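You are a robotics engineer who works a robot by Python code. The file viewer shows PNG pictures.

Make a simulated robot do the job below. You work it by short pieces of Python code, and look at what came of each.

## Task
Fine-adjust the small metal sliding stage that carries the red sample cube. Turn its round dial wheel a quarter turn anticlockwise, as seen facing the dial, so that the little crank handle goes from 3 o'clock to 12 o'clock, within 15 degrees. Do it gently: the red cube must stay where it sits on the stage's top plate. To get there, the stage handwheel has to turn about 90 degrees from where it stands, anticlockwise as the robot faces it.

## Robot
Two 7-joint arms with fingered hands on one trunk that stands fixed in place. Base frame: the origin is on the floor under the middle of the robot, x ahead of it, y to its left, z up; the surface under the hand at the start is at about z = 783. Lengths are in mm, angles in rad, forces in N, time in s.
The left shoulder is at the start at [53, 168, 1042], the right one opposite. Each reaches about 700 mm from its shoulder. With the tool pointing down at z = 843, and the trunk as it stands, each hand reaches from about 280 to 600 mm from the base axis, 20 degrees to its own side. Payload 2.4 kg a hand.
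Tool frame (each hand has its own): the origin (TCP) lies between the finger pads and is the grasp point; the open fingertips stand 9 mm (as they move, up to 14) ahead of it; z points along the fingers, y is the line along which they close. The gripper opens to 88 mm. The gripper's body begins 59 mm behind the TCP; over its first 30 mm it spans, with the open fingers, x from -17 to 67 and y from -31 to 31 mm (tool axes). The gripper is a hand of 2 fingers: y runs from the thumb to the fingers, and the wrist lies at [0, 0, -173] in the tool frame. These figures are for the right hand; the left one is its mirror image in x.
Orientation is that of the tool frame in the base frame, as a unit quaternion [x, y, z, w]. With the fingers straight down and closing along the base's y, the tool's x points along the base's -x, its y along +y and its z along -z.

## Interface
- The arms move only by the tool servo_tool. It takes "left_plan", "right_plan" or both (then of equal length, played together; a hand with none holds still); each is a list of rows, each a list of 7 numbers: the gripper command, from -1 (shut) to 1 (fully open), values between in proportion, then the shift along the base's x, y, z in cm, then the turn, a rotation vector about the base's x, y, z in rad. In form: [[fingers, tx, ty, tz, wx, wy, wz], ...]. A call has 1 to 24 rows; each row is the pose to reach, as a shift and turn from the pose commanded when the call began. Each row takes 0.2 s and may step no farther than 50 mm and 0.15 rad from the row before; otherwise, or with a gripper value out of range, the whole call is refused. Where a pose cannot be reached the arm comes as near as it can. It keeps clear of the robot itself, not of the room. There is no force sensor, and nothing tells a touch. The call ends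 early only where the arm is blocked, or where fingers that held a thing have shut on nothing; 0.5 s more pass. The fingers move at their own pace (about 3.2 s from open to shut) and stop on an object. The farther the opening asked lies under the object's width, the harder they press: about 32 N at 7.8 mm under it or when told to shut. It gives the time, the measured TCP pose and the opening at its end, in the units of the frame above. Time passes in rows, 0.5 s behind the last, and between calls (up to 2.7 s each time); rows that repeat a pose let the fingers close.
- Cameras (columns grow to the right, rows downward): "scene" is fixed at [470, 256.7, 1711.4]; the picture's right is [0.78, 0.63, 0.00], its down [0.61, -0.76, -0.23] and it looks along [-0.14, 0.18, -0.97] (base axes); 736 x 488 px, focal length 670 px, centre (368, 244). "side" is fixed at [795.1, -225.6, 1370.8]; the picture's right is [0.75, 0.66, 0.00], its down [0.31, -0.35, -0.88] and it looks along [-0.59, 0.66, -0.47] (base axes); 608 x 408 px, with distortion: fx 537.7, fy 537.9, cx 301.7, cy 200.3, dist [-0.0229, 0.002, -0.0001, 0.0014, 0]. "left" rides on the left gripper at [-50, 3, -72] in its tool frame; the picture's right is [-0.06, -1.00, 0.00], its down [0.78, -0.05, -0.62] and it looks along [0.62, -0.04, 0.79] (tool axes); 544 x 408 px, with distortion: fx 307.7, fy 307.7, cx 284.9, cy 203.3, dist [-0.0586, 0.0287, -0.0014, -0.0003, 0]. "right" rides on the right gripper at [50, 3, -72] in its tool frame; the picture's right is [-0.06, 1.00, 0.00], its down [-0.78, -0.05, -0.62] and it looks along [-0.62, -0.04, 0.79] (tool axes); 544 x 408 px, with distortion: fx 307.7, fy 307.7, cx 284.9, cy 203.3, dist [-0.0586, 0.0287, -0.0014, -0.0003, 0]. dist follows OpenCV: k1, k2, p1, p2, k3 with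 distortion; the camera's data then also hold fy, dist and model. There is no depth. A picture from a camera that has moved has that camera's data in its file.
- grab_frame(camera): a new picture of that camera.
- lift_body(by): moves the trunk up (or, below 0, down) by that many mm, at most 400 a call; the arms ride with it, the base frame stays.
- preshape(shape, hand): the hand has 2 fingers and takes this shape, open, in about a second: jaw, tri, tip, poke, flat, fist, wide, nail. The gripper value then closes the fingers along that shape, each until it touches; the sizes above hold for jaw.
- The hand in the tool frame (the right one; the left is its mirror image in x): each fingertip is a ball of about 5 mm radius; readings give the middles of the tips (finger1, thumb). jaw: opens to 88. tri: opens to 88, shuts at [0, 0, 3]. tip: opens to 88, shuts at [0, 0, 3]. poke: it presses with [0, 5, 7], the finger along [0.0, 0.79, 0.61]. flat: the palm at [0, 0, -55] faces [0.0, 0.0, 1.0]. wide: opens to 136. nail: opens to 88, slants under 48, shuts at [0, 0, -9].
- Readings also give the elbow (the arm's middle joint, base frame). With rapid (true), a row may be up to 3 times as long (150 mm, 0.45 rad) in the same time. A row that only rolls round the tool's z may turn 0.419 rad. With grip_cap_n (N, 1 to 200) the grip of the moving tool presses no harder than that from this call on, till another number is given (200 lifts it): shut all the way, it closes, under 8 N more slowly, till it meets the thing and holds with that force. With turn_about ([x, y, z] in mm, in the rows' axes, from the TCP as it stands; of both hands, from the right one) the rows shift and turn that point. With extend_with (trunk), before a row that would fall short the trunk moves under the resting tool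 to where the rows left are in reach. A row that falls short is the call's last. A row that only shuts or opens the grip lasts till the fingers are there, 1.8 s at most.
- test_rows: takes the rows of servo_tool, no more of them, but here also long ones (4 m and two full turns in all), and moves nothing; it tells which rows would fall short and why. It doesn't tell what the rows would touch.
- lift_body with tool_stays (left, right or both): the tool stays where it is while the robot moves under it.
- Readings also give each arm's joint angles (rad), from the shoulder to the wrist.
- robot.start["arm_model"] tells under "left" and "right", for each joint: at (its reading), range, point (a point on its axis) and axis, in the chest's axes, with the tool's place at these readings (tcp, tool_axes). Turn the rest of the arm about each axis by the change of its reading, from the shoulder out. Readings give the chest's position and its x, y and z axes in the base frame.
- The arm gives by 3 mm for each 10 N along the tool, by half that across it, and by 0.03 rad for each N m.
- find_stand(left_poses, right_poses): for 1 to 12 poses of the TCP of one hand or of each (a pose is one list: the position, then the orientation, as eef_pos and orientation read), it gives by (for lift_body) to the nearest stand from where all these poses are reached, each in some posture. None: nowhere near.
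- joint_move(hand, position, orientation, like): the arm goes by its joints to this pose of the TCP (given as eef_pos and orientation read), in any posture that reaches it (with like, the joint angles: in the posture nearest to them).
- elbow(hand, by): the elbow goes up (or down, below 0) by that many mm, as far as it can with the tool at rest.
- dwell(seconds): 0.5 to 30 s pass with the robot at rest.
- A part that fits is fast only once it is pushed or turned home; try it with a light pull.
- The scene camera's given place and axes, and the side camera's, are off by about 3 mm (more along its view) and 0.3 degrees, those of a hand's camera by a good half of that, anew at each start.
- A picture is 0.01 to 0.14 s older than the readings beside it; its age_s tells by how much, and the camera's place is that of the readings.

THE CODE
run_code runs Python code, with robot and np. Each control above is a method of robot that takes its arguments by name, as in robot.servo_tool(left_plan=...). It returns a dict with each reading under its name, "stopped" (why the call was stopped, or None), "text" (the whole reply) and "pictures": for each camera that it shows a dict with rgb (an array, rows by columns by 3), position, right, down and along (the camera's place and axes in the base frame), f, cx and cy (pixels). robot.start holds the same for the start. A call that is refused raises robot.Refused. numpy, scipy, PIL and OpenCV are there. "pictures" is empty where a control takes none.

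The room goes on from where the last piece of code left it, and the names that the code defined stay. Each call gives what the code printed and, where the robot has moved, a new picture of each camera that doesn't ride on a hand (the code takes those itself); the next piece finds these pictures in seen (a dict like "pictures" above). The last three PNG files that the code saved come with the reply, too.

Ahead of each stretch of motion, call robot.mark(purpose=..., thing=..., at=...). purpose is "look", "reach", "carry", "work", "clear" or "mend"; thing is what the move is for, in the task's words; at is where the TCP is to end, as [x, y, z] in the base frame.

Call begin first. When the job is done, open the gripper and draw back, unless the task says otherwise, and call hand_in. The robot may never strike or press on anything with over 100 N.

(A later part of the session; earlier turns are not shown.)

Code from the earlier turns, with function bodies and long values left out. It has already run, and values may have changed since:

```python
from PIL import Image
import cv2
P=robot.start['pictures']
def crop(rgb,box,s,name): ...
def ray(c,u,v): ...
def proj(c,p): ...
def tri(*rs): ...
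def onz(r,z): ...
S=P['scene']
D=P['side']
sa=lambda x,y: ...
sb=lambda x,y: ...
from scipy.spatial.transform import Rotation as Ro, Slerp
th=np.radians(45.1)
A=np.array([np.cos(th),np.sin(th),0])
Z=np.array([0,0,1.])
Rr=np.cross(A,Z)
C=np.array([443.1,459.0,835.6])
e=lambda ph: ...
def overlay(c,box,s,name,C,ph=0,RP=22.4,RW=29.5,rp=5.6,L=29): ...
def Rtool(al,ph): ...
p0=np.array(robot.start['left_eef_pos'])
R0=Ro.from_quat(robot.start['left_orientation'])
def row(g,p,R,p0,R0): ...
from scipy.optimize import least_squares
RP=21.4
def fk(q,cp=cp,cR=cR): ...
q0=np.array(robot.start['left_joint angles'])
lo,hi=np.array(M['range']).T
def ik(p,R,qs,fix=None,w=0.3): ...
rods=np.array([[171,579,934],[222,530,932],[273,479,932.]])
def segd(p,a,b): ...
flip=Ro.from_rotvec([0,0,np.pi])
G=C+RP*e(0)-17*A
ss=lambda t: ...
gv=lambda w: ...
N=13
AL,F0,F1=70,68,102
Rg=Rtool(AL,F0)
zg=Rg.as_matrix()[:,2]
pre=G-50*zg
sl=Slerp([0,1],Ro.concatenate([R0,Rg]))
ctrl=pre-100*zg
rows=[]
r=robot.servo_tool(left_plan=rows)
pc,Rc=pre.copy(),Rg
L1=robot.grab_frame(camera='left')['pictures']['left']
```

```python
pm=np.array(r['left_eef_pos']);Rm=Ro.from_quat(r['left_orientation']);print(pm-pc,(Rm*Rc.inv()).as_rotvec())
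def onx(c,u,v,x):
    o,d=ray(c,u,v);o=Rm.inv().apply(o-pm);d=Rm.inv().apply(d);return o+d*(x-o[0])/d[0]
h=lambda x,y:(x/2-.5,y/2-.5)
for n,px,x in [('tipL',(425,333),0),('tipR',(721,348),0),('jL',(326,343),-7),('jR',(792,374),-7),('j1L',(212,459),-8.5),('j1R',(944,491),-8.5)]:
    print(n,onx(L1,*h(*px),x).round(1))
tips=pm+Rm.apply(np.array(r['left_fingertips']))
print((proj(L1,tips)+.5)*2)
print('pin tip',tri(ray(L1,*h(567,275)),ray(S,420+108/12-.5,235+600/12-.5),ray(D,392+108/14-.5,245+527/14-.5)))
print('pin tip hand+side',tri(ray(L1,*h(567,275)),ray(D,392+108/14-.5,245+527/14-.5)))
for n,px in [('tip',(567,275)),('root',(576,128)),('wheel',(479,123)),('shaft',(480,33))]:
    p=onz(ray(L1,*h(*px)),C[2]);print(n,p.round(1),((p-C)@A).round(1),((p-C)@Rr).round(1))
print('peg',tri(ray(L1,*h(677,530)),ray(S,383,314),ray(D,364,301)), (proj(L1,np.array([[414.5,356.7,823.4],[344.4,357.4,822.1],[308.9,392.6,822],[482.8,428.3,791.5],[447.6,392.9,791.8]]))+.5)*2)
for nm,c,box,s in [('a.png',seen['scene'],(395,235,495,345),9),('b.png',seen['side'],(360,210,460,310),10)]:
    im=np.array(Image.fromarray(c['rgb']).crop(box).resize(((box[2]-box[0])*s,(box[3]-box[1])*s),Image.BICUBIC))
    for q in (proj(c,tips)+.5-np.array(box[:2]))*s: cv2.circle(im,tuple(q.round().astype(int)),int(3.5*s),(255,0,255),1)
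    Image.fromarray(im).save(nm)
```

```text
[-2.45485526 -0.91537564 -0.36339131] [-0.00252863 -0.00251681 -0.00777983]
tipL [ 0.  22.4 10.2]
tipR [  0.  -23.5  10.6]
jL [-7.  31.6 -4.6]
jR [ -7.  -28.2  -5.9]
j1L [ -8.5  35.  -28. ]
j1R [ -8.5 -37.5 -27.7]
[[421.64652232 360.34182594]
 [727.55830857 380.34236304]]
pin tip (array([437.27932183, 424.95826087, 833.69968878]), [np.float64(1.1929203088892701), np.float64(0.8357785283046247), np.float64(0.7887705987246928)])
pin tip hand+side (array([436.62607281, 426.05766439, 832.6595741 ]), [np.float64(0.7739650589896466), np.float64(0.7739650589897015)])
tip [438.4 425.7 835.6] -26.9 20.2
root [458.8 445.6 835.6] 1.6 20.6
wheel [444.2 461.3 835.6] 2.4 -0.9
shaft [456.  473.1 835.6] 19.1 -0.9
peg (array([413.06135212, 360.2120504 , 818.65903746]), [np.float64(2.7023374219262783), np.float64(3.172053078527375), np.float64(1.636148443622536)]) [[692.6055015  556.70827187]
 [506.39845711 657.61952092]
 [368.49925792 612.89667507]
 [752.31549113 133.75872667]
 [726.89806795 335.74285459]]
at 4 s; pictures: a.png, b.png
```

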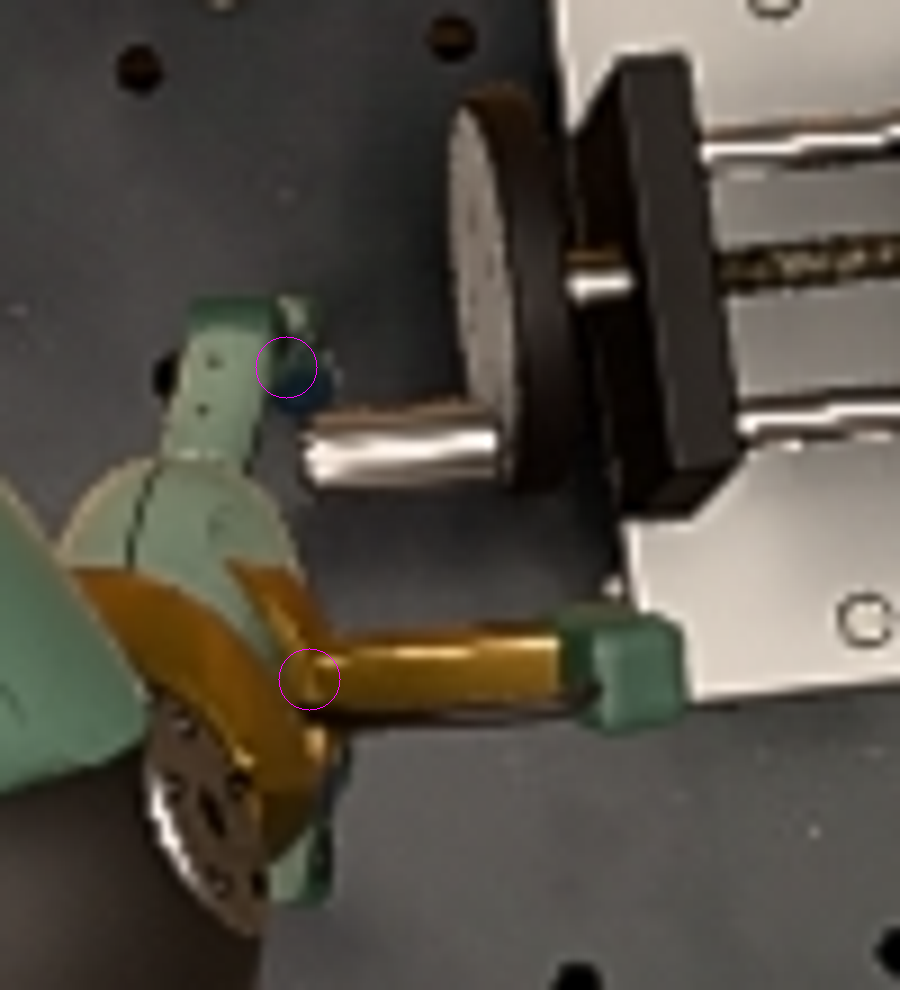

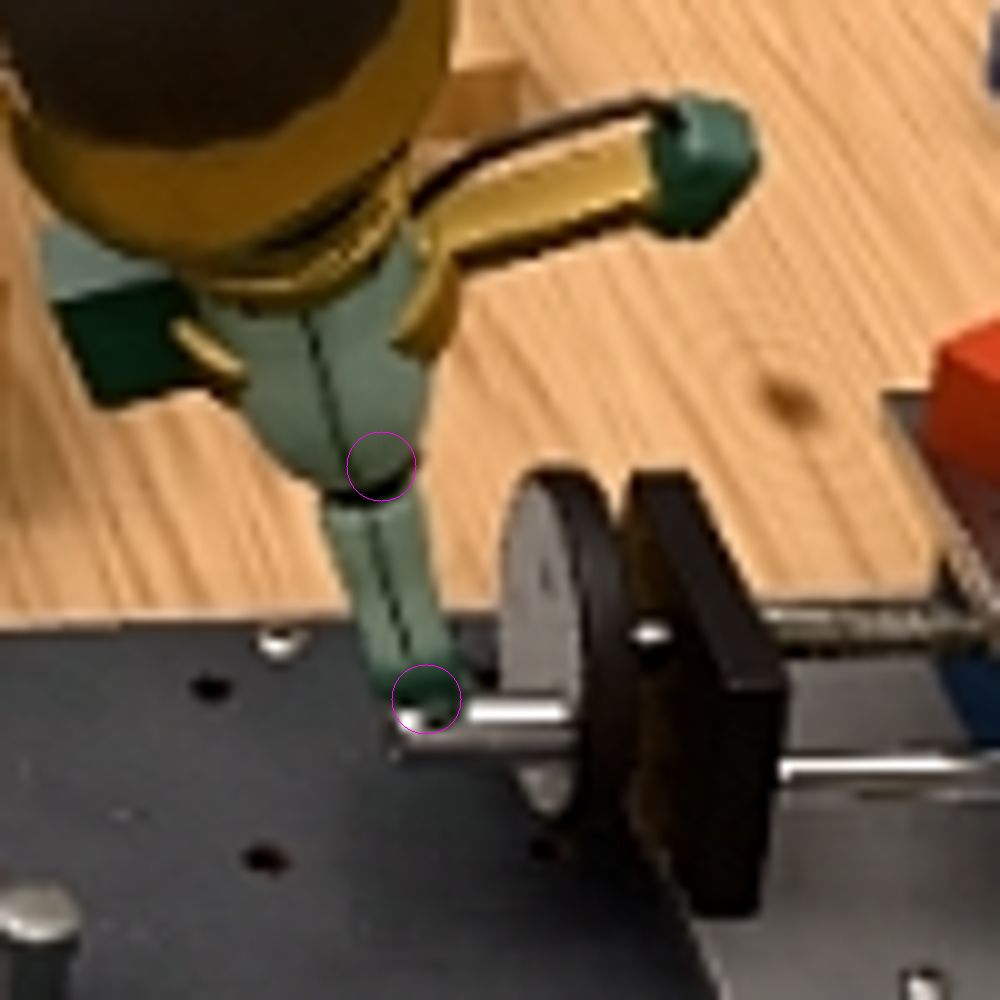

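```python
H0=np.array([482.8,428.3,791.5])
grid=np.array([H0+50*i*A+50*j*Rr for i in range(-7,6) for j in range(-2,8)])
def blobs(c,minA,maxA,k):
    g=cv2.cvtColor(c['rgb'],cv2.COLOR_RGB2GRAY)
    bg=cv2.medianBlur(g,k).astype(float);d=(bg-g)/np.maximum(bg,1)
    n,lab,st,ce=cv2.connectedComponentsWithStats((d>.35).astype(np.uint8))
    out=[]
    for i in range(1,n):
        x,y,w,hh,a=st[i]
        if minA<=a<=maxA and a>.6*w*hh and .45<hh/w<1.6:
            m=cv2.dilate((lab==i).astype(np.uint8),np.ones((3,3)))>0
            ww=np.clip(d-.1,0,.5)*m;yy,xx=np.nonzero(m)
            out.append([(ww[m]*xx).sum()/ww.sum(),(ww[m]*yy).sum()/ww.sum()])
    return np.array(out)
def adj(c,x):
    c=dict(c);R=Ro.from_rotvec(x[3:6]);c['position']=c['position']+x[:3]
    for k in('right','down','along'):c[k]=R.apply(c[k])
    return c
def reg(c,b,tol,sp=3,sr=.006):
    q=proj(c,grid);dd=np.linalg.norm(q[:,None]-b[None],axis=2);j=dd.argmin(1);ok=(dd.min(1)<tol)&((grid-c['position'])@c['along']>50)
    f=lambda x:np.r_[((proj(adj(c,x),grid[ok])-b[j[ok]])/.25).ravel(),x[:3]/sp,x[3:]/sr]
    s=least_squares(f,np.zeros(6),loss='soft_l1',x_scale=[1,1,1,.002,.002,.002])
    print(ok.sum(),s.x.round(4),'med res px',np.median(abs(s.fun[:-6]))*.25)
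    return adj(c,s.x),s.x
S2,xs=reg(S,blobs(S,10,50,15),4);D2,xd=reg(D,blobs(D,5,40,11),4)
L2,xl=reg(L1,blobs(L1,30,400,41),20,4,.01)
rs=[ray(L2,*h(567,275)),ray(S2,420+108/12-.5,235+600/12-.5),ray(D2,392+108/14-.5,245+527/14-.5)]
print('pin tip',tri(*rs),tri(*rs[1:]))
print('wheel',tri(ray(L2,*h(479,123)),ray(S2,420+344/12-.5,235+388/12-.5),ray(D2,392+312/14-.5,245+408/14-.5)))
print('peg',tri(ray(L2,*h(677,530)),ray(S2,383,314),ray(D2,364,301)))
print('tipL',tri(ray(L2,*h(425,333)),ray(S2,395+302/9-.5,235+386/9-.5)),'tipR',tri(ray(L2,*h(721,348)),ray(D2,360+432/10-.5,210+698/10-.5)),tips)
crop(L1['rgb'],(120,110,440,290),4,'l.png');crop(P['left']['rgb'],(40,120,544,300),3,'r.png')
```

```text
69 [ 2.96900e+00 -3.02900e+00  1.02812e+01  1.20000e-03  3.40000e-03
  3.30000e-03] med res px 0.03457859273203212
49 [ 2.0897e+00 -1.9270e+00  3.7796e+00  3.0000e-04 -2.9000e-03  3.2000e-03] med res px 0.05589339073176802
13 [ 5.2630e-01 -4.5408e+00  6.3774e+00 -7.0000e-04 -7.0000e-04  9.0000e-04] med res px 0.035831638785282394
pin tip (array([436.87297656, 423.0762337 , 835.4998924 ]), [np.float64(0.8376410263108198), np.float64(0.6861155995911357), np.float64(0.45413517635030837)]) (array([436.71260017, 423.93378016, 834.85493636]), [np.float64(0.17954799798565577), np.float64(0.1795479979858405)])
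wheel (array([442.70482304, 459.62193515, 835.78843682]), [np.float64(0.17751710732906656), np.float64(0.49451591861995303), np.float64(0.351215783516555)])
peg (array([413.40658807, 356.95171588, 822.69655299]), [np.float64(0.8598930210587311), np.float64(1.1238272798284827), np.float64(0.6160432085381684)])
tipL (array([432.72154771, 420.34887581, 888.49262417]), [np.float64(0.007367343971217309), np.float64(0.007367343971186355)]) tipR (array([460.59120134, 391.53583828, 870.03861901]), [np.float64(0.18056601875542433), np.float64(0.18056601875553313)]) [[430.01193373 422.00151407 884.01455024]
 [458.97771822 392.16098828 868.15812096]]
at 4 s; pictures: l.png, r.png
```

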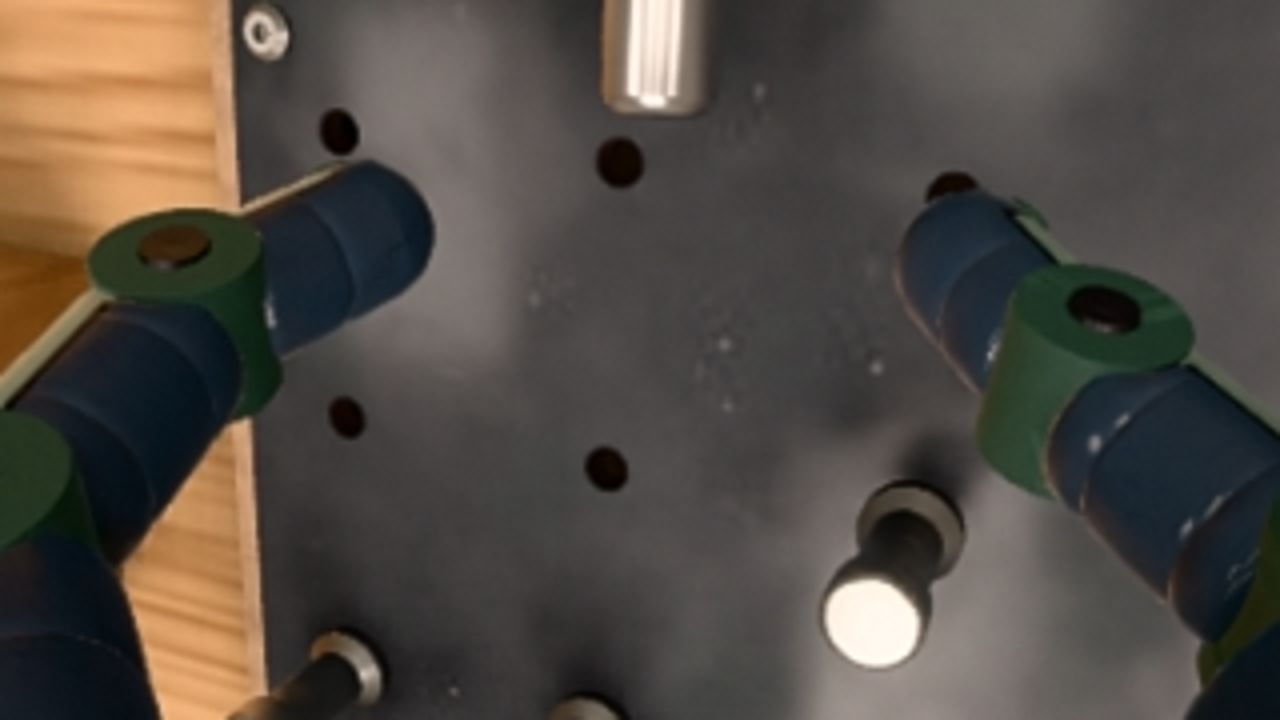

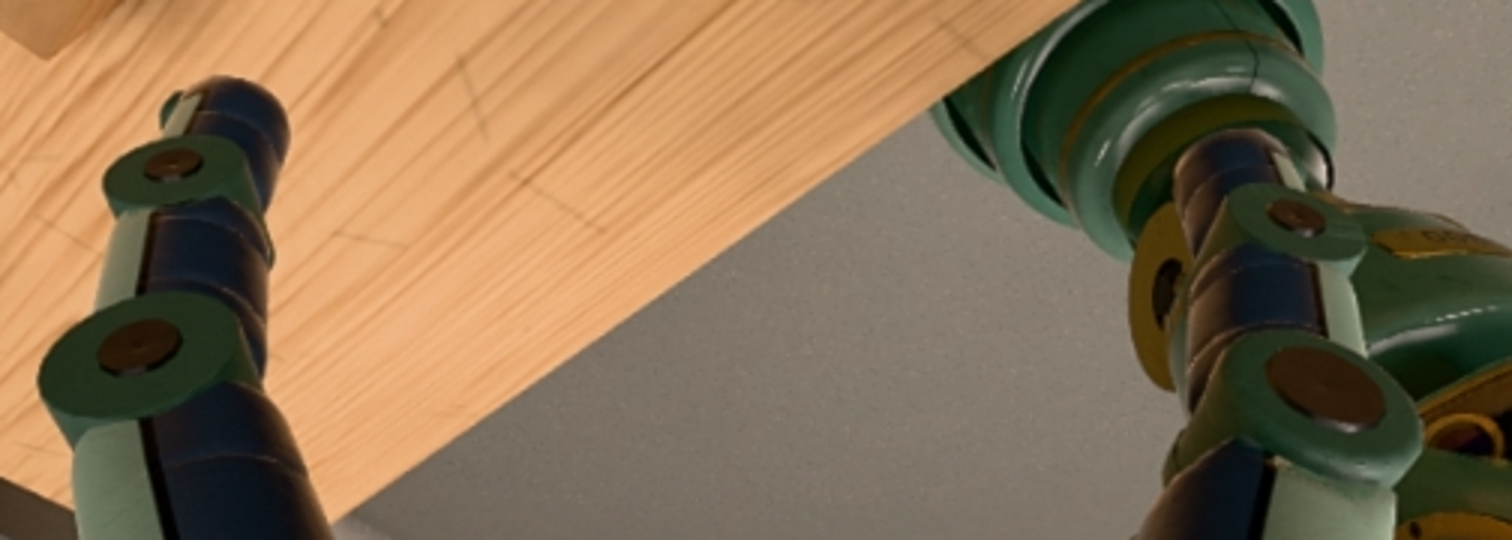

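```python
IJ=np.array([(i,j) for i in range(-7,6) for j in range(-2,14)])
def gridp(g,ij=IJ):
    t=th+g[3];a=np.array([np.cos(t),np.sin(t),0]);rr=np.cross(a,Z)
    return H0+g[:3]+(50+g[4])*(ij[:,:1]*a+ij[:,1:]*rr)
def match(c,b,tol,g=np.zeros(5)):
    gp=gridp(g);q=proj(c,gp);dd=np.linalg.norm(q[:,None]-b[None],axis=2);j=dd.argmin(1)
    v=gp-c['position'];ok=(dd.min(1)<tol)&(v@c['along']>.6*np.linalg.norm(v,axis=1))
    return IJ[ok],b[j[ok]]
mS=match(S2,blobs(S,10,50,15),1);mD=match(D2,blobs(D,5,40,11),1);mL=match(L2,blobs(L1,30,400,41),1)
mL0=match(P['left'],blobs(P['left'],10,100,21),12,np.array([0,0,-3,0,-.6]));mR0=match(P['right'],blobs(P['right'],8,100,21),8,np.array([0,0,-3,0,-.6]))
print([len(m[0]) for m in(mS,mD,mL,mL0,mR0)])
def mount(c,x,n):
    B=np.stack([c['right'],c['down'],c['along']],1);return adj(c,np.r_[B@x[:3],B@x[3:]]+n)
def cams(x): return adj(S,x[5:11]),adj(D,x[11:17]),mount(L1,x[17:23],x[23:29]),mount(P['left'],x[17:23],x[29:35]),adj(P['right'],x[35:41])
sg=np.r_[[3,3,5],[.005]*3,[4,4,4],[.005]*3,[1.7,1.7,3],[.003]*3,[.8]*3,[.003]*3,[.8]*3,[.003]*3,[2.5]*3,[.005]*3]
def f(x):
    return np.concatenate([((proj(c,gridp(x[:5],m[0]))-m[1])/.2).ravel() for c,m in zip(cams(x),(mS,mD,mL,mL0,mR0))]+[x[5:]/sg])
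s=least_squares(f,np.zeros(41),loss='soft_l1',f_scale=2,x_scale=np.r_[1,1,1,.002,.2,sg])
x=s.x;print(x[:5].round(3));print(x[5:].reshape(6,6).round(4));print(np.sqrt(np.diag(np.linalg.inv(s.jac.T@s.jac)))[:5], np.percentile(abs(s.fun),[50,90,99]))
S3,D3,L3,L03,_=cams(x);XM=x[17:23]
rs=[ray(L3,*h(567,275)),ray(S3,420+108/12-.5,235+600/12-.5),ray(D3,392+108/14-.5,245+527/14-.5)]
print('pin tip',tri(*rs),tri(*rs[1:]))
print('wheel',tri(ray(L3,*h(479,123)),ray(S3,420+344/12-.5,235+388/12-.5),ray(D3,392+312/14-.5,245+408/14-.5)))
tl=tri(ray(L3,*h(425,333)),ray(S3,395+302/9-.5,235+386/9-.5))[0];tr=tri(ray(L3,*h(721,348)),ray(D3,360+432/10-.5,210+698/10-.5))[0]
print(Rm.inv().apply(np.array([tl,tr])-pm))
for n,px,xx in [('tipL',(425,334),0),('tipR',(722,349),0),('jL',(326,343),-7),('jR',(792,374),-7),('j1L',(212,459),-8.5),('j1R',(944,491),-8.5)]:
    print(n,onx(L3,*h(*px),xx).round(1))
print(Rm.inv().apply(L1['position']-pm))
```

```text
[69, 49, 13, 6, 32]
[-3.0770e+00  3.3250e+00 -1.0578e+01 -2.0000e-03  2.2100e-01]
[[ 9.1200e-02 -9.1540e-01  3.7884e+00  1.7000e-03  3.9000e-03  1.7000e-03]
 [-4.8410e-01 -1.8920e+00 -4.0585e+00  1.0000e-04 -2.9000e-03  1.8000e-03]
 [ 1.3890e-01  1.4632e+00  4.0112e+00 -6.0000e-04 -1.0000e-04  5.0000e-04]
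 [-7.9200e-02 -1.5040e-01 -2.0380e-01 -1.0000e-04 -1.1000e-03 -4.0000e-04]
 [-1.6930e-01  6.8500e-02  1.0170e-01  6.0000e-04  1.4000e-03 -7.0000e-04]
 [ 2.9537e+00  2.3707e+00  1.5850e+00 -4.8000e-03  1.1600e-02 -8.0000e-04]]
[1.41945396e+00 1.22625723e+00 2.44326114e+00 2.00014666e-03
 1.79550637e-01] [ 0.24215699  1.26966632 13.083561  ]
pin tip (array([433.60361275, 426.43737963, 825.13733963]), [np.float64(0.8359940900474497), np.float64(0.6834274153243094), np.float64(0.4520146658818038)]) (array([433.4480056 , 427.29408815, 824.48980382]), [np.float64(0.17453457591709715), np.float64(0.17453457591704585)])
wheel (array([439.51581027, 463.13733269, 825.42104019]), [np.float64(0.1704157913775192), np.float64(0.4853930704877695), np.float64(0.34652944810586084)])
[[  1.42784573  20.88443926   8.79065593]
 [  2.69615928 -23.34805741  10.82812352]]
tipL [ 0.  20.3  6.3]
tipR [  0.  -22.2   6.5]
jL [-7.  28.5 -7.9]
jR [ -7.  -26.   -9.3]
j1L [ -8.5  31.6 -29.5]
j1R [ -8.5 -34.3 -29.3]
[-50.58391929   2.85540804 -70.45795735]
at 4 s; pictures: none, as the robot has not moved
```

```python
bl=[blobs(S,10,50,15),blobs(D,5,40,11),blobs(L1,30,400,41),blobs(P['left'],10,100,21),blobs(P['right'],8,100,21)]
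ms=[match(c,b,1.0,x[:5]) for c,b in zip(cams(x),bl)];print([len(m[0]) for m in ms])
t1=np.array([[120+367/4-.5,110+226/4-.5],[120+965/4-.5,110+256/4-.5]])
t0=np.array([[40+233/3-.5,120+125/3-.5],[40+1228/3-.5,120+178/3-.5]])
def f2(y):
    x=y[:41];cs=cams(x);z0,z1,y0,y1=y[41:45]
    T1=pm+Rm.apply([[0,22.1+y1,z1],[0,-22.1+y1,z1]]);T0=p0+R0.apply([[0,49.2+y0,z0],[0,-49.2+y0,z0]])
    return np.concatenate([((proj(c,gridp(x[:5],m[0]))-m[1])/.15).ravel() for c,m in zip(cs,ms)]+[x[5:]/sg,
      ((proj(cs[2],T1)-t1)/1.5).ravel(),((proj(cs[3],T0)-t0)/2).ravel(),[(y0+.5)/.7,(y1+.5)/.7,(z0-3)/1],
      (proj(cs[0],T1[0])[0]-[395+302/9-.5,235+384/9-.5])/.6,(proj(cs[1],T1[1])[0]-[360+432/10-.5,210+698/10-.5])/1.])
s=least_squares(f2,np.r_[x,3,3,0,0],loss='soft_l1',f_scale=2,x_scale=np.r_[1,1,1,.002,.2,sg,1,1,1,1])
x=s.x[:41];np.set_printoptions(suppress=True,linewidth=150)
print(x[:5].round(3),s.x[41:]);print(x[5:].reshape(6,6).round(4));print(np.sqrt(np.diag(np.linalg.inv(s.jac.T@s.jac)))[:5], s.fun[-15:].round(1))
S3,D3,L3,L03,_=cams(x);XM=x[17:23]
rs=[ray(L3,*h(567,275)),ray(S3,420+108/12-.5,235+600/12-.5),ray(D3,392+108/14-.5,245+527/14-.5)]
print('pin tip',tri(*rs))
print('wheel',tri(ray(L3,*h(479,123)),ray(S3,420+344/12-.5,235+388/12-.5),ray(D3,392+312/14-.5,245+408/14-.5)))
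print('start cam in tool',R0.inv().apply(P['left']['position']-p0))
print('fk',fk(np.array(r['left_joint angles']),np.array(r['chest position']),np.array(r['chest axes']).T)[0],pm,pc)
print(robot.grab_frame(camera='side')['text'])
```

```text
[69, 49, 13, 6, 28]
[-2.068  2.749 -6.247 -0.001  0.078] [ 3.83847982  5.76246322 -0.4197614  -0.57730673]
[[ 1.1849 -1.0558  5.4565  0.0017  0.0039  0.0021]
 [-0.1899 -0.5173 -1.4381  0.0002 -0.0029  0.0021]
 [ 0.0942  2.2989  0.3509 -0.0006  0.0001  0.0003]
 [-0.1929  0.0061  0.1137  0.     -0.0009 -0.0002]
 [-0.2413 -0.2156  0.1478  0.0002  0.0013 -0.0005]
 [ 0.347   2.0802  1.7417 -0.0015 -0.0015 -0.0005]]
[0.52913514 0.83189312 1.5382683  0.00183976 0.1600419 ] [ 0.3 -0.2 -0.2  0.2 -0.3  0.6  0.4 -0.2  0.1 -0.1  0.8 -0.3 -0.1  0.5 -0.6]
pin tip (array([434.74431408, 425.85701787, 829.34477748]), [np.float64(0.8324058869540162), np.float64(0.6813357570620848), np.float64(0.4487297616409034)])
wheel (array([440.62761693, 462.45391409, 829.62950225]), [np.float64(0.17280966635290793), np.float64(0.4847409331510043), np.float64(0.34418417935413675)])
start cam in tool [-50.21359835   3.2991728  -70.9       ]
fk [441.08197052 405.98674417 880.71439977] [444.2 406.4 878.8] [446.65485526 407.31537564 879.16339131]
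taken
at 4 s; pictures: none, as the robot has not moved
```

```python
C=np.array([440.6,462.5,829.6]);RP=21.7;DA=17.;ZO=2.8
pin=lambda ph:C+RP*e(ph)-DA*A
G=pin(0)-ZO*zg
rows=[row(gv(34-10*min(1,i/4)),pm+(G-pm)*ss(i/6),Rc,pm,Rc) for i in range(1,7)]
robot.mark(purpose='reach',thing='crank handle of the dial wheel',at=G.round(1).tolist())
r=robot.servo_tool(left_plan=rows);print(r['text'],G)
pm=np.array(r['left_eef_pos']);Rm=Ro.from_quat(r['left_orientation'])
def look(ph):
    Lr=robot.grab_frame(camera='left')['pictures']['left'];Lc=mount(Lr,XM,np.zeros(6))
    Sc=adj(robot.grab_frame(camera='scene')['pictures']['scene'],x[5:11]);Dc=adj(robot.grab_frame(camera='side')['pictures']['side'],x[11:17])
    overlay(Lc,(0,0,544,408),2,'l.png',C,ph,RP,30,6,30);overlay(Sc,(400,210,560,320),6,'a.png',C,ph,RP,30,6,30);overlay(Dc,(375,225,495,315),8,'b.png',C,ph,RP,30,6,30)
    return Lc,Sc,Dc
Lc,Sc,Dc=look(0)
print(Rm.inv().apply(pin(0)-pm))
```

```text
clock: 5.3
left_eef_pos: [444.1, 434.9, 832.3]
left_orientation: [-0.338, 0.907, 0.238, 0.085]
left_gripper_width: 24.5
left_shape: jaw
left_fingertips: [[-0.7, 17.0, 3.1], [-0.1, -17.9, 3.1]]
left_joint angles: [-0.883, 2.327, 0.358, 1.41, 1.607, -1.096, 2.747]
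left_elbow: [230.7, 358.7, 1121.0]
right_eef_pos: [358.3, 5.0, 1054.3]
right_orientation: [-0.001, 1.0, -0.001, -0.001]
right_gripper_width: 87.9
right_shape: jaw
right_fingertips: [[-0.1, 48.4, 4.3], [0.1, -50.1, 2.7]]
right_joint angles: [1.941, 0.271, -1.161, 1.653, 1.862, -2.012, -0.077]
right_elbow: [309.9, -218.0, 1114.6]
left joints allow a turn about the tool's z of: [5.585, -0.349]
trunk travel left (down, up): [-273.0, 577.0]
chest position: [36.8, 1.4, 1044.1]
chest axes: [[0.9908, -0.0002, -0.1355], [0.0, 1.0, -0.0013], [0.1355, 0.0013, 0.9908]] [443.99334495 433.76672673 832.03954991]
[ 0.80982828 -0.76704946  2.47394481]
at 5 s; pictures: scene, side, l.png, a.png, b.png
```

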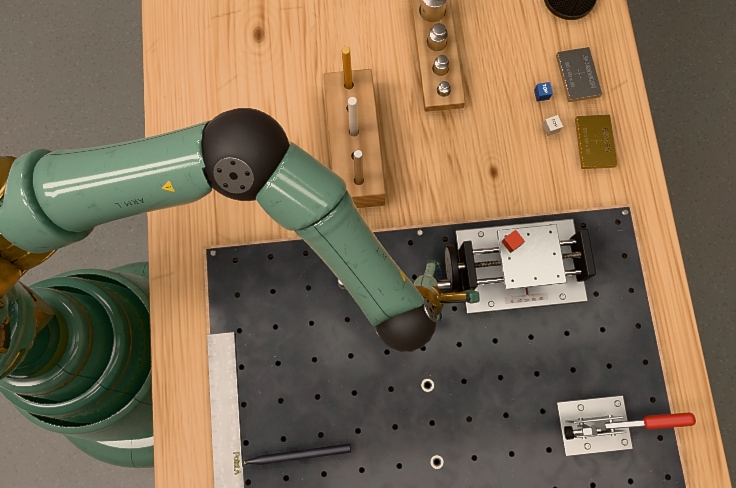

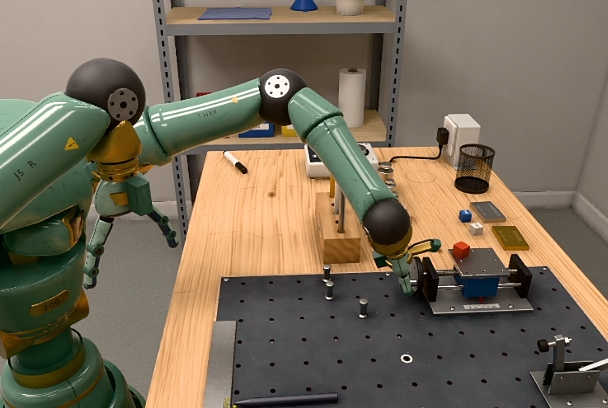

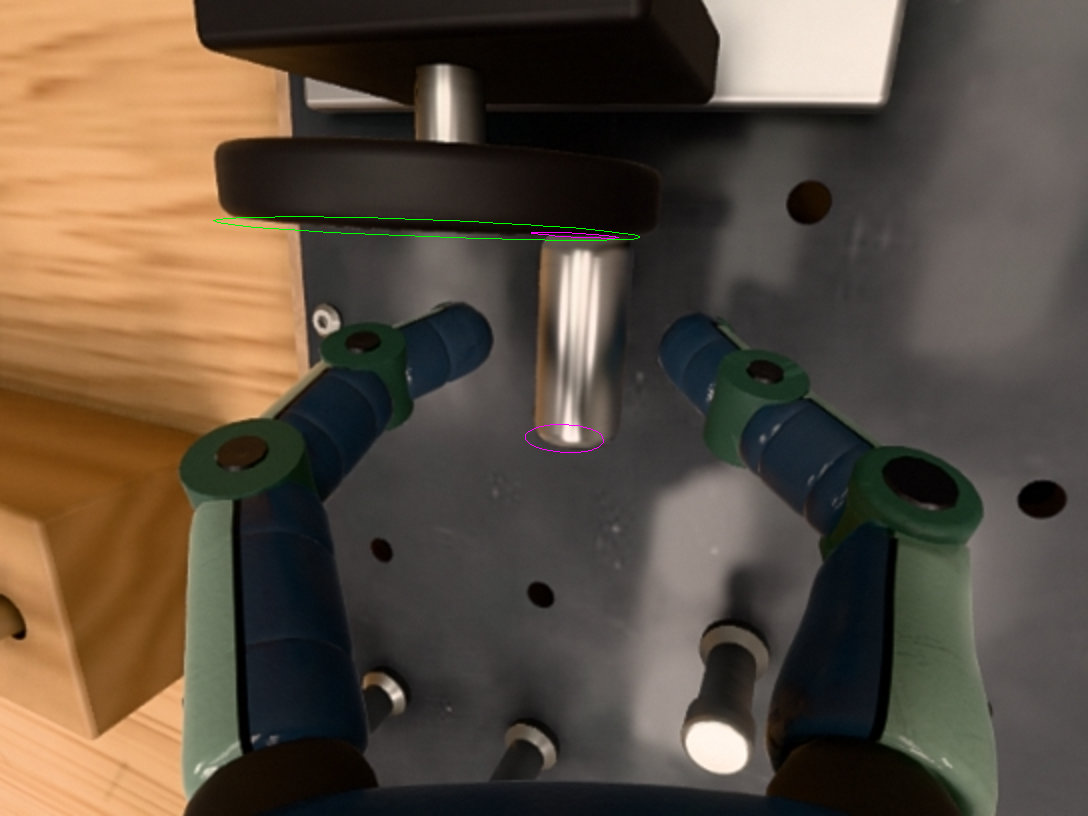

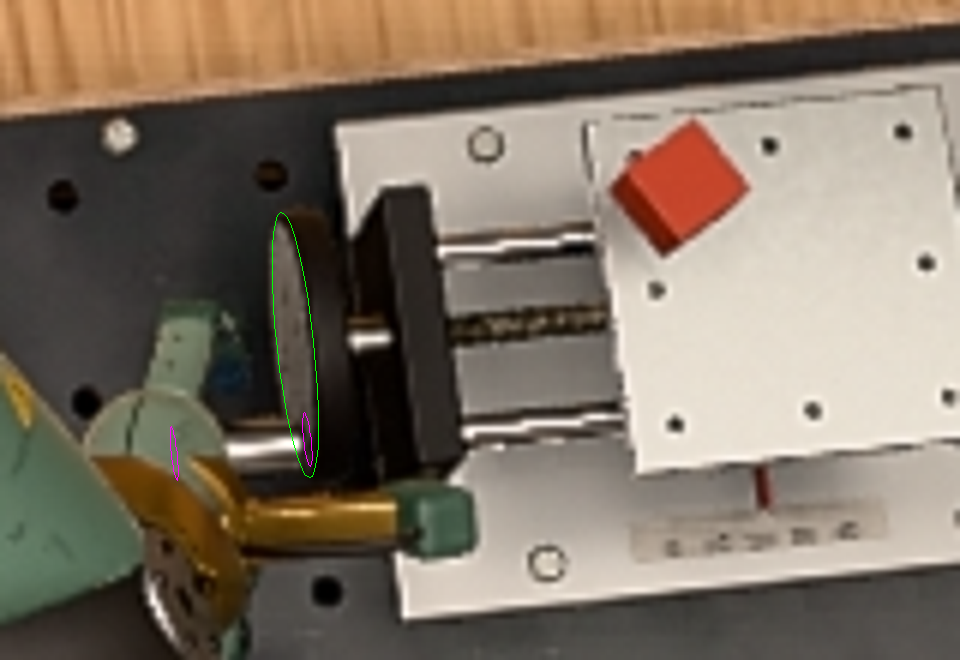

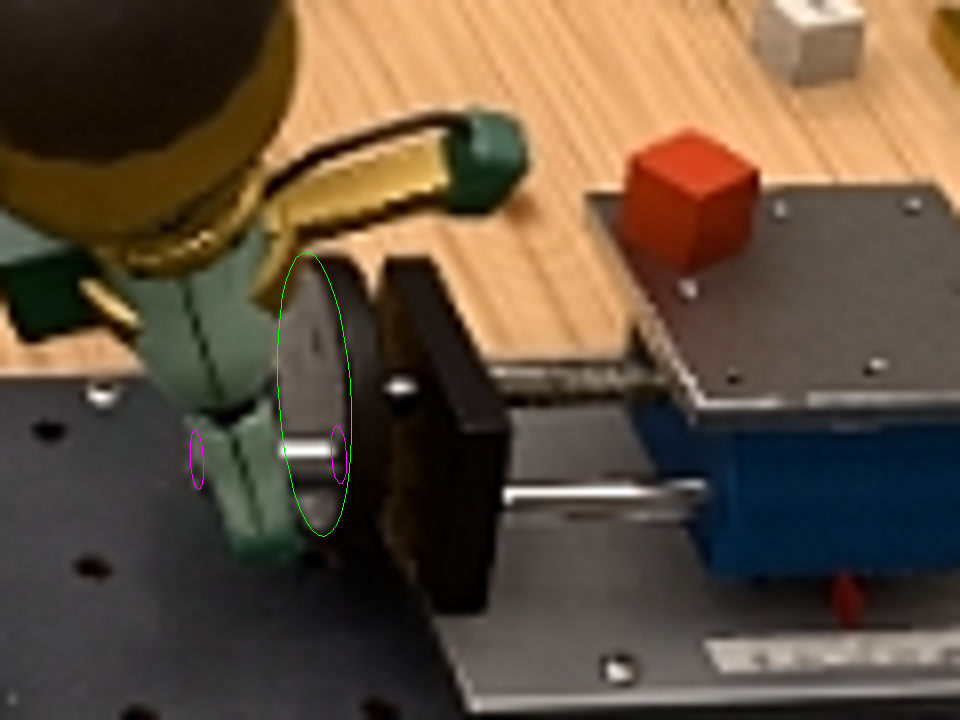

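```python
def rereg(Lc):
    m=match(Lc,blobs(Lc,30,700,61),15,x[:5])
    ff=lambda y:np.r_[((proj(adj(Lc,y),gridp(x[:5],m[0]))-m[1])/.2).ravel(),y[:3]/2,y[3:]/.006]
    s=least_squares(ff,np.zeros(6),loss='soft_l1',x_scale=[1,1,1,.002,.002,.002]);print(len(m[0]),s.x.round(4),abs(s.fun[:-6]).max())
    return adj(Lc,s.x),s.x
L4,y=rereg(Lc)
pt=tri(ray(L4,*h(576,437)),*rs);print(pt,(pt[0]-C)@A,(pt[0]-C)@Rr)
def totool(p,Lc,L4):
    v=p-L4['position'];w=Lc['position']+sum((v@L4[k])*Lc[k] for k in('right','down','along'));return Rm.inv().apply(w-pm)
print(totool(pin(0),Lc,L4),totool(pt[0]+13*A,Lc,L4))
for n,px in [('tipL',(461,336)),('tipR',(691,346))]:print(n,onx(Lc,*h(*px),0))
d1=ray(L4,*h(538,340))[1];d2=ray(L4,*h(626,343))[1];print('pin dia',np.linalg.norm(d1-d2)*np.linalg.norm(pin(0)-L4['position']))
```

```text
5 [-5.4263 -8.7532  3.9054  0.066  -0.0327  0.0009] 12.130271015072367
(array([435.07748441, 423.99567367, 831.91893507]), [np.float64(2.7667759659765263), np.float64(0.7145987312099426), np.float64(2.0255979886902433), np.float64(1.493998184603348)]) -31.17233501775054 23.267291512505658
[-1.74488811 -1.83371025  7.19665313] [-1.76371394 -2.33077151  4.20333206]
tipL [ 0.         15.18707922  4.71422152]
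tipR [  0.         -19.21217844   5.20995597]
pin dia 13.224526572083228
at 5 s; pictures: none, as the robot has not moved
```

```python
def rereg(Lc,pts):
    b=blobs(Lc,30,700,61);pts=np.array([h(*p) for p in pts]);dd=np.linalg.norm(pts[:,None]-b[None],axis=2)
    b=np.where((dd.min(1)<2)[:,None],b[dd.argmin(1)],pts)
    m=match(Lc,b,15,x[:5])
    ff=lambda y:np.r_[((proj(adj(Lc,y),gridp(x[:5],m[0]))-m[1])/.2).ravel(),y[:3]/2,y[3:]/.006]
    s=least_squares(ff,np.zeros(6),loss='soft_l1',x_scale=[1,1,1,.002,.002,.002]);print(len(m[0]),s.x.round(4),abs(s.fun[:-6]).max())
    return adj(Lc,s.x),s.x
L4,y=rereg(Lc,[(809,202),(1042,499),(541,594),(382,550)])
pt=tri(ray(L4,*h(576,437)),*rs);print(pt,(pt[0]-C)@A,(pt[0]-C)@Rr)
print(totool(pin(0),Lc,L4),totool(pt[0]+13*A,Lc,L4))
sh=tri(ray(L4,*h(450,66)),ray(L3,*h(481,14)),ray(D3,392+492/14-.5,245+410/14-.5));print('shaft',sh,(sh[0]-C)@Rr)
```

```text
4 [-1.3281 -0.009   0.0951 -0.0005 -0.0014  0.0012] 0.6759811646031721
(array([434.98432983, 425.41058498, 829.79613398]), [np.float64(0.7114815478581835), np.float64(0.504261088294994), np.float64(1.0938221070346457), np.float64(0.46286496487918605)]) -30.235852141010422 22.20256073361475
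[-0.13755201 -1.5241685   2.5540467 ] [-0.04365594 -1.91834362  2.12694952]
shaft (array([456.11051699, 477.59773902, 828.73355893]), [np.float64(0.7248688576377699), np.float64(0.4519247821031181), np.float64(0.9544591269667245)]) 0.3296523341589198
at 5 s; pictures: none, as the robot has not moved
```

```python
RP=22.0
robot.mark(purpose='reach',thing='crank handle of the dial wheel',at=pm.round(1).tolist())
r=robot.servo_tool(left_plan=[[-1,0,0,0,0,0,0]],grip_cap_n=10);print(r['text'])
Lc,Sc,Dc=look(0)
```

```text
clock: 6.5
left_eef_pos: [444.5, 434.7, 832.4]
left_orientation: [-0.338, 0.907, 0.238, 0.085]
left_gripper_width: 8.3
left_shape: jaw
left_fingertips: [[-0.5, 8.1, 3.5], [-0.2, -10.2, 3.0]]
left_joint angles: [-0.881, 2.327, 0.36, 1.41, 1.609, -1.096, 2.747]
left_elbow: [230.7, 358.7, 1121.0]
right_eef_pos: [358.5, 5.1, 1054.2]
right_orientation: [-0.001, 1.0, -0.001, -0.001]
right_gripper_width: 87.9
right_shape: jaw
right_fingertips: [[-0.1, 48.4, 4.3], [0.1, -50.1, 2.7]]
right_joint angles: [1.941, 0.269, -1.161, 1.651, 1.862, -2.012, -0.077]
right_elbow: [309.9, -218.0, 1114.6]
left joints allow a turn about the tool's z of: [5.585, -0.349]
trunk travel left (down, up): [-273.0, 577.0]
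chest position: [37.0, 1.4, 1044.1]
chest axes: [[0.9907, -0.0002, -0.1357], [0.0, 1.0, -0.0012], [0.1357, 0.0012, 0.9907]]
at 7 s; pictures: scene, side, l.png, a.png, b.png
```

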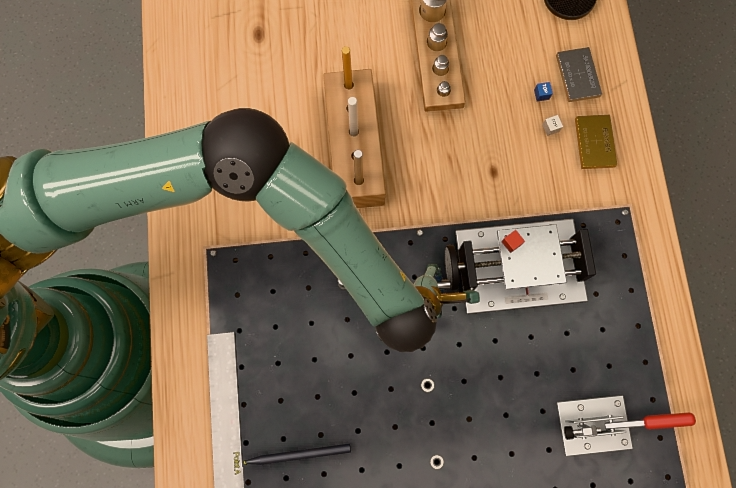

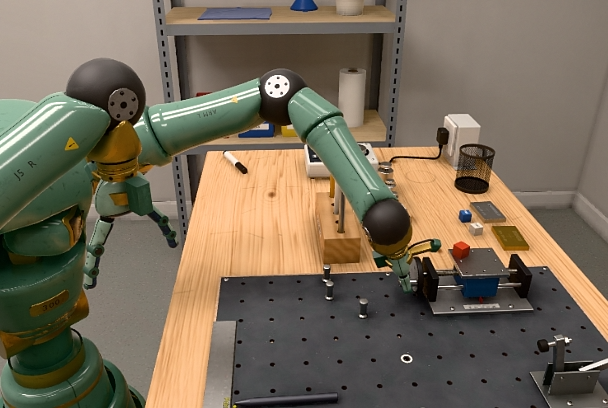

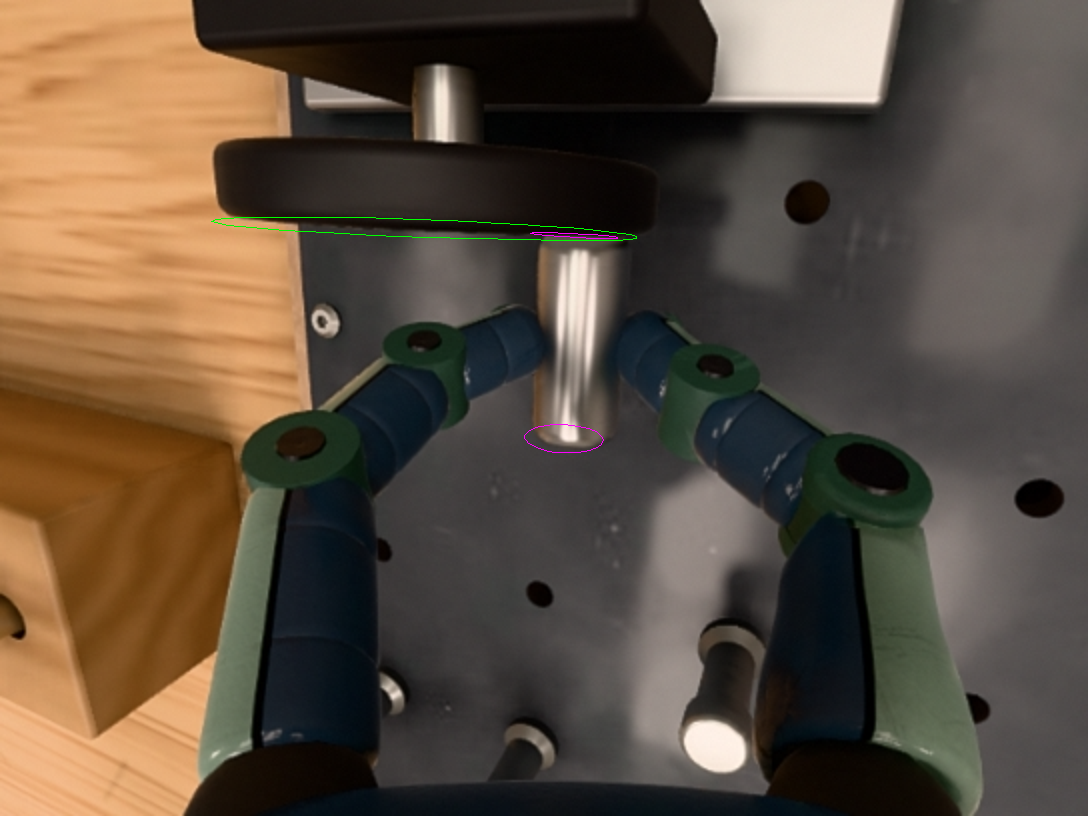

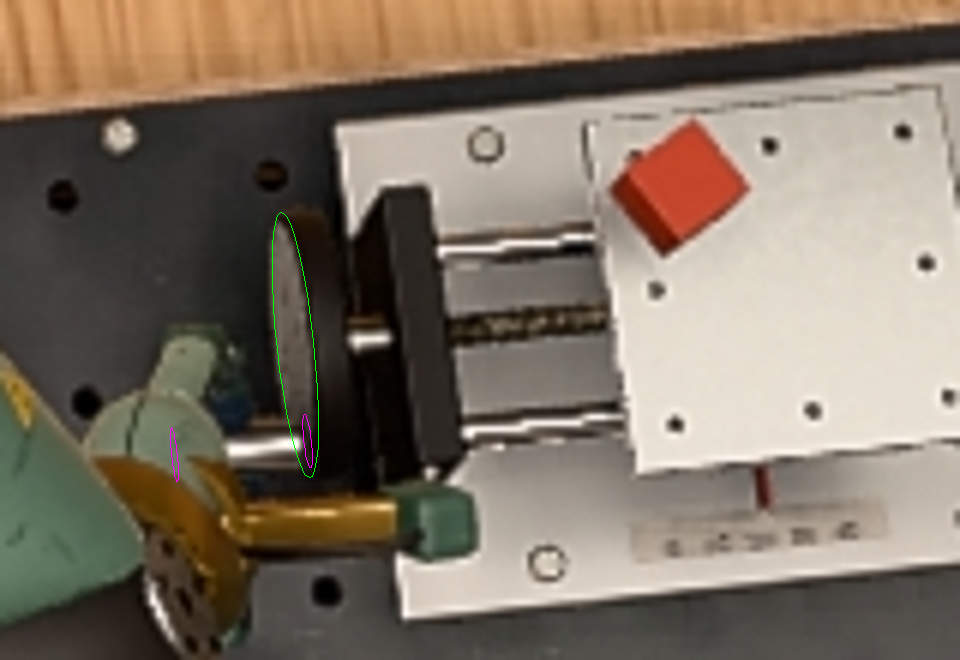

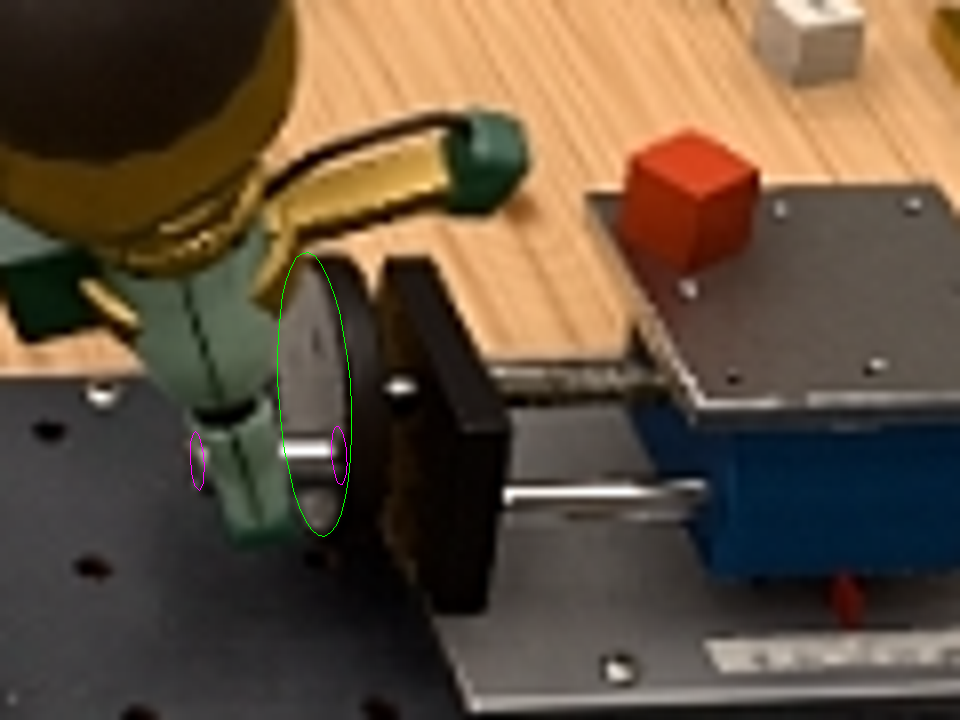

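```python
off=np.array([0,-1.0,2.2])
pm=np.array(r['left_eef_pos'])
pin0=pm+Rc.apply(off)
def arc(t):
    R=Rtool(AL,F0+(F1-F0)*t);return pin0+RP*(e(91*t)-e(0))-R.apply(off),R
N=16
rows=[row(-1,*arc(ss(i/N)),pm,Rc) for i in range(1,N+1)]
t=robot.test_rows(left_plan=rows)['text'];print(t)
if t.startswith('every row'):
    robot.mark(purpose='work',thing='crank handle of the dial wheel',at=arc(1)[0].round(1).tolist())
    r=robot.servo_tool(left_plan=rows);print(r['text'],r['stopped'],arc(1)[0])
    Rc=arc(1)[1]
    pm=np.array(r['left_eef_pos']);Rm=Ro.from_quat(r['left_orientation'])
    Lc,Sc,Dc=look(90)
```

```text
every row is in reach
left fingertips at the last pose, as now bent (base frame): [[423.0, 457.0, 850.0], [436.0, 444.0, 853.0]]
clock: 10.2
left_eef_pos: [429.7, 450.5, 859.1]
left_orientation: [-0.391, 0.898, -0.033, 0.2]
left_gripper_width: 9.0
left_shape: jaw
left_fingertips: [[0.2, 5.8, 2.2], [-0.2, -10.2, 3.0]]
left_joint angles: [-0.513, 1.806, 0.365, 1.581, 1.59, -0.899, 2.571]
left_elbow: [118.1, 429.3, 1083.6]
right_eef_pos: [356.9, 5.0, 1054.8]
right_orientation: [-0.001, 1.0, 0.0, -0.001]
right_gripper_width: 87.9
right_shape: jaw
right_fingertips: [[-0.1, 48.4, 4.3], [0.1, -50.1, 2.7]]
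right_joint angles: [1.941, 0.269, -1.161, 1.648, 1.861, -2.012, -0.079]
right_elbow: [308.9, -214.7, 1115.5]
left joints allow a turn about the tool's z of: [5.585, -0.349]
trunk travel left (down, up): [-273.0, 577.0]
chest position: [35.7, 0.8, 1044.3]
chest axes: [[0.9909, 0.0, -0.1347], [0.0, 1.0, -0.0006], [0.1347, 0.0006, 0.9909]] None [427.75543375 451.38621847 853.91948957]
at 10 s; pictures: scene, side, l.png, a.png, b.png
```

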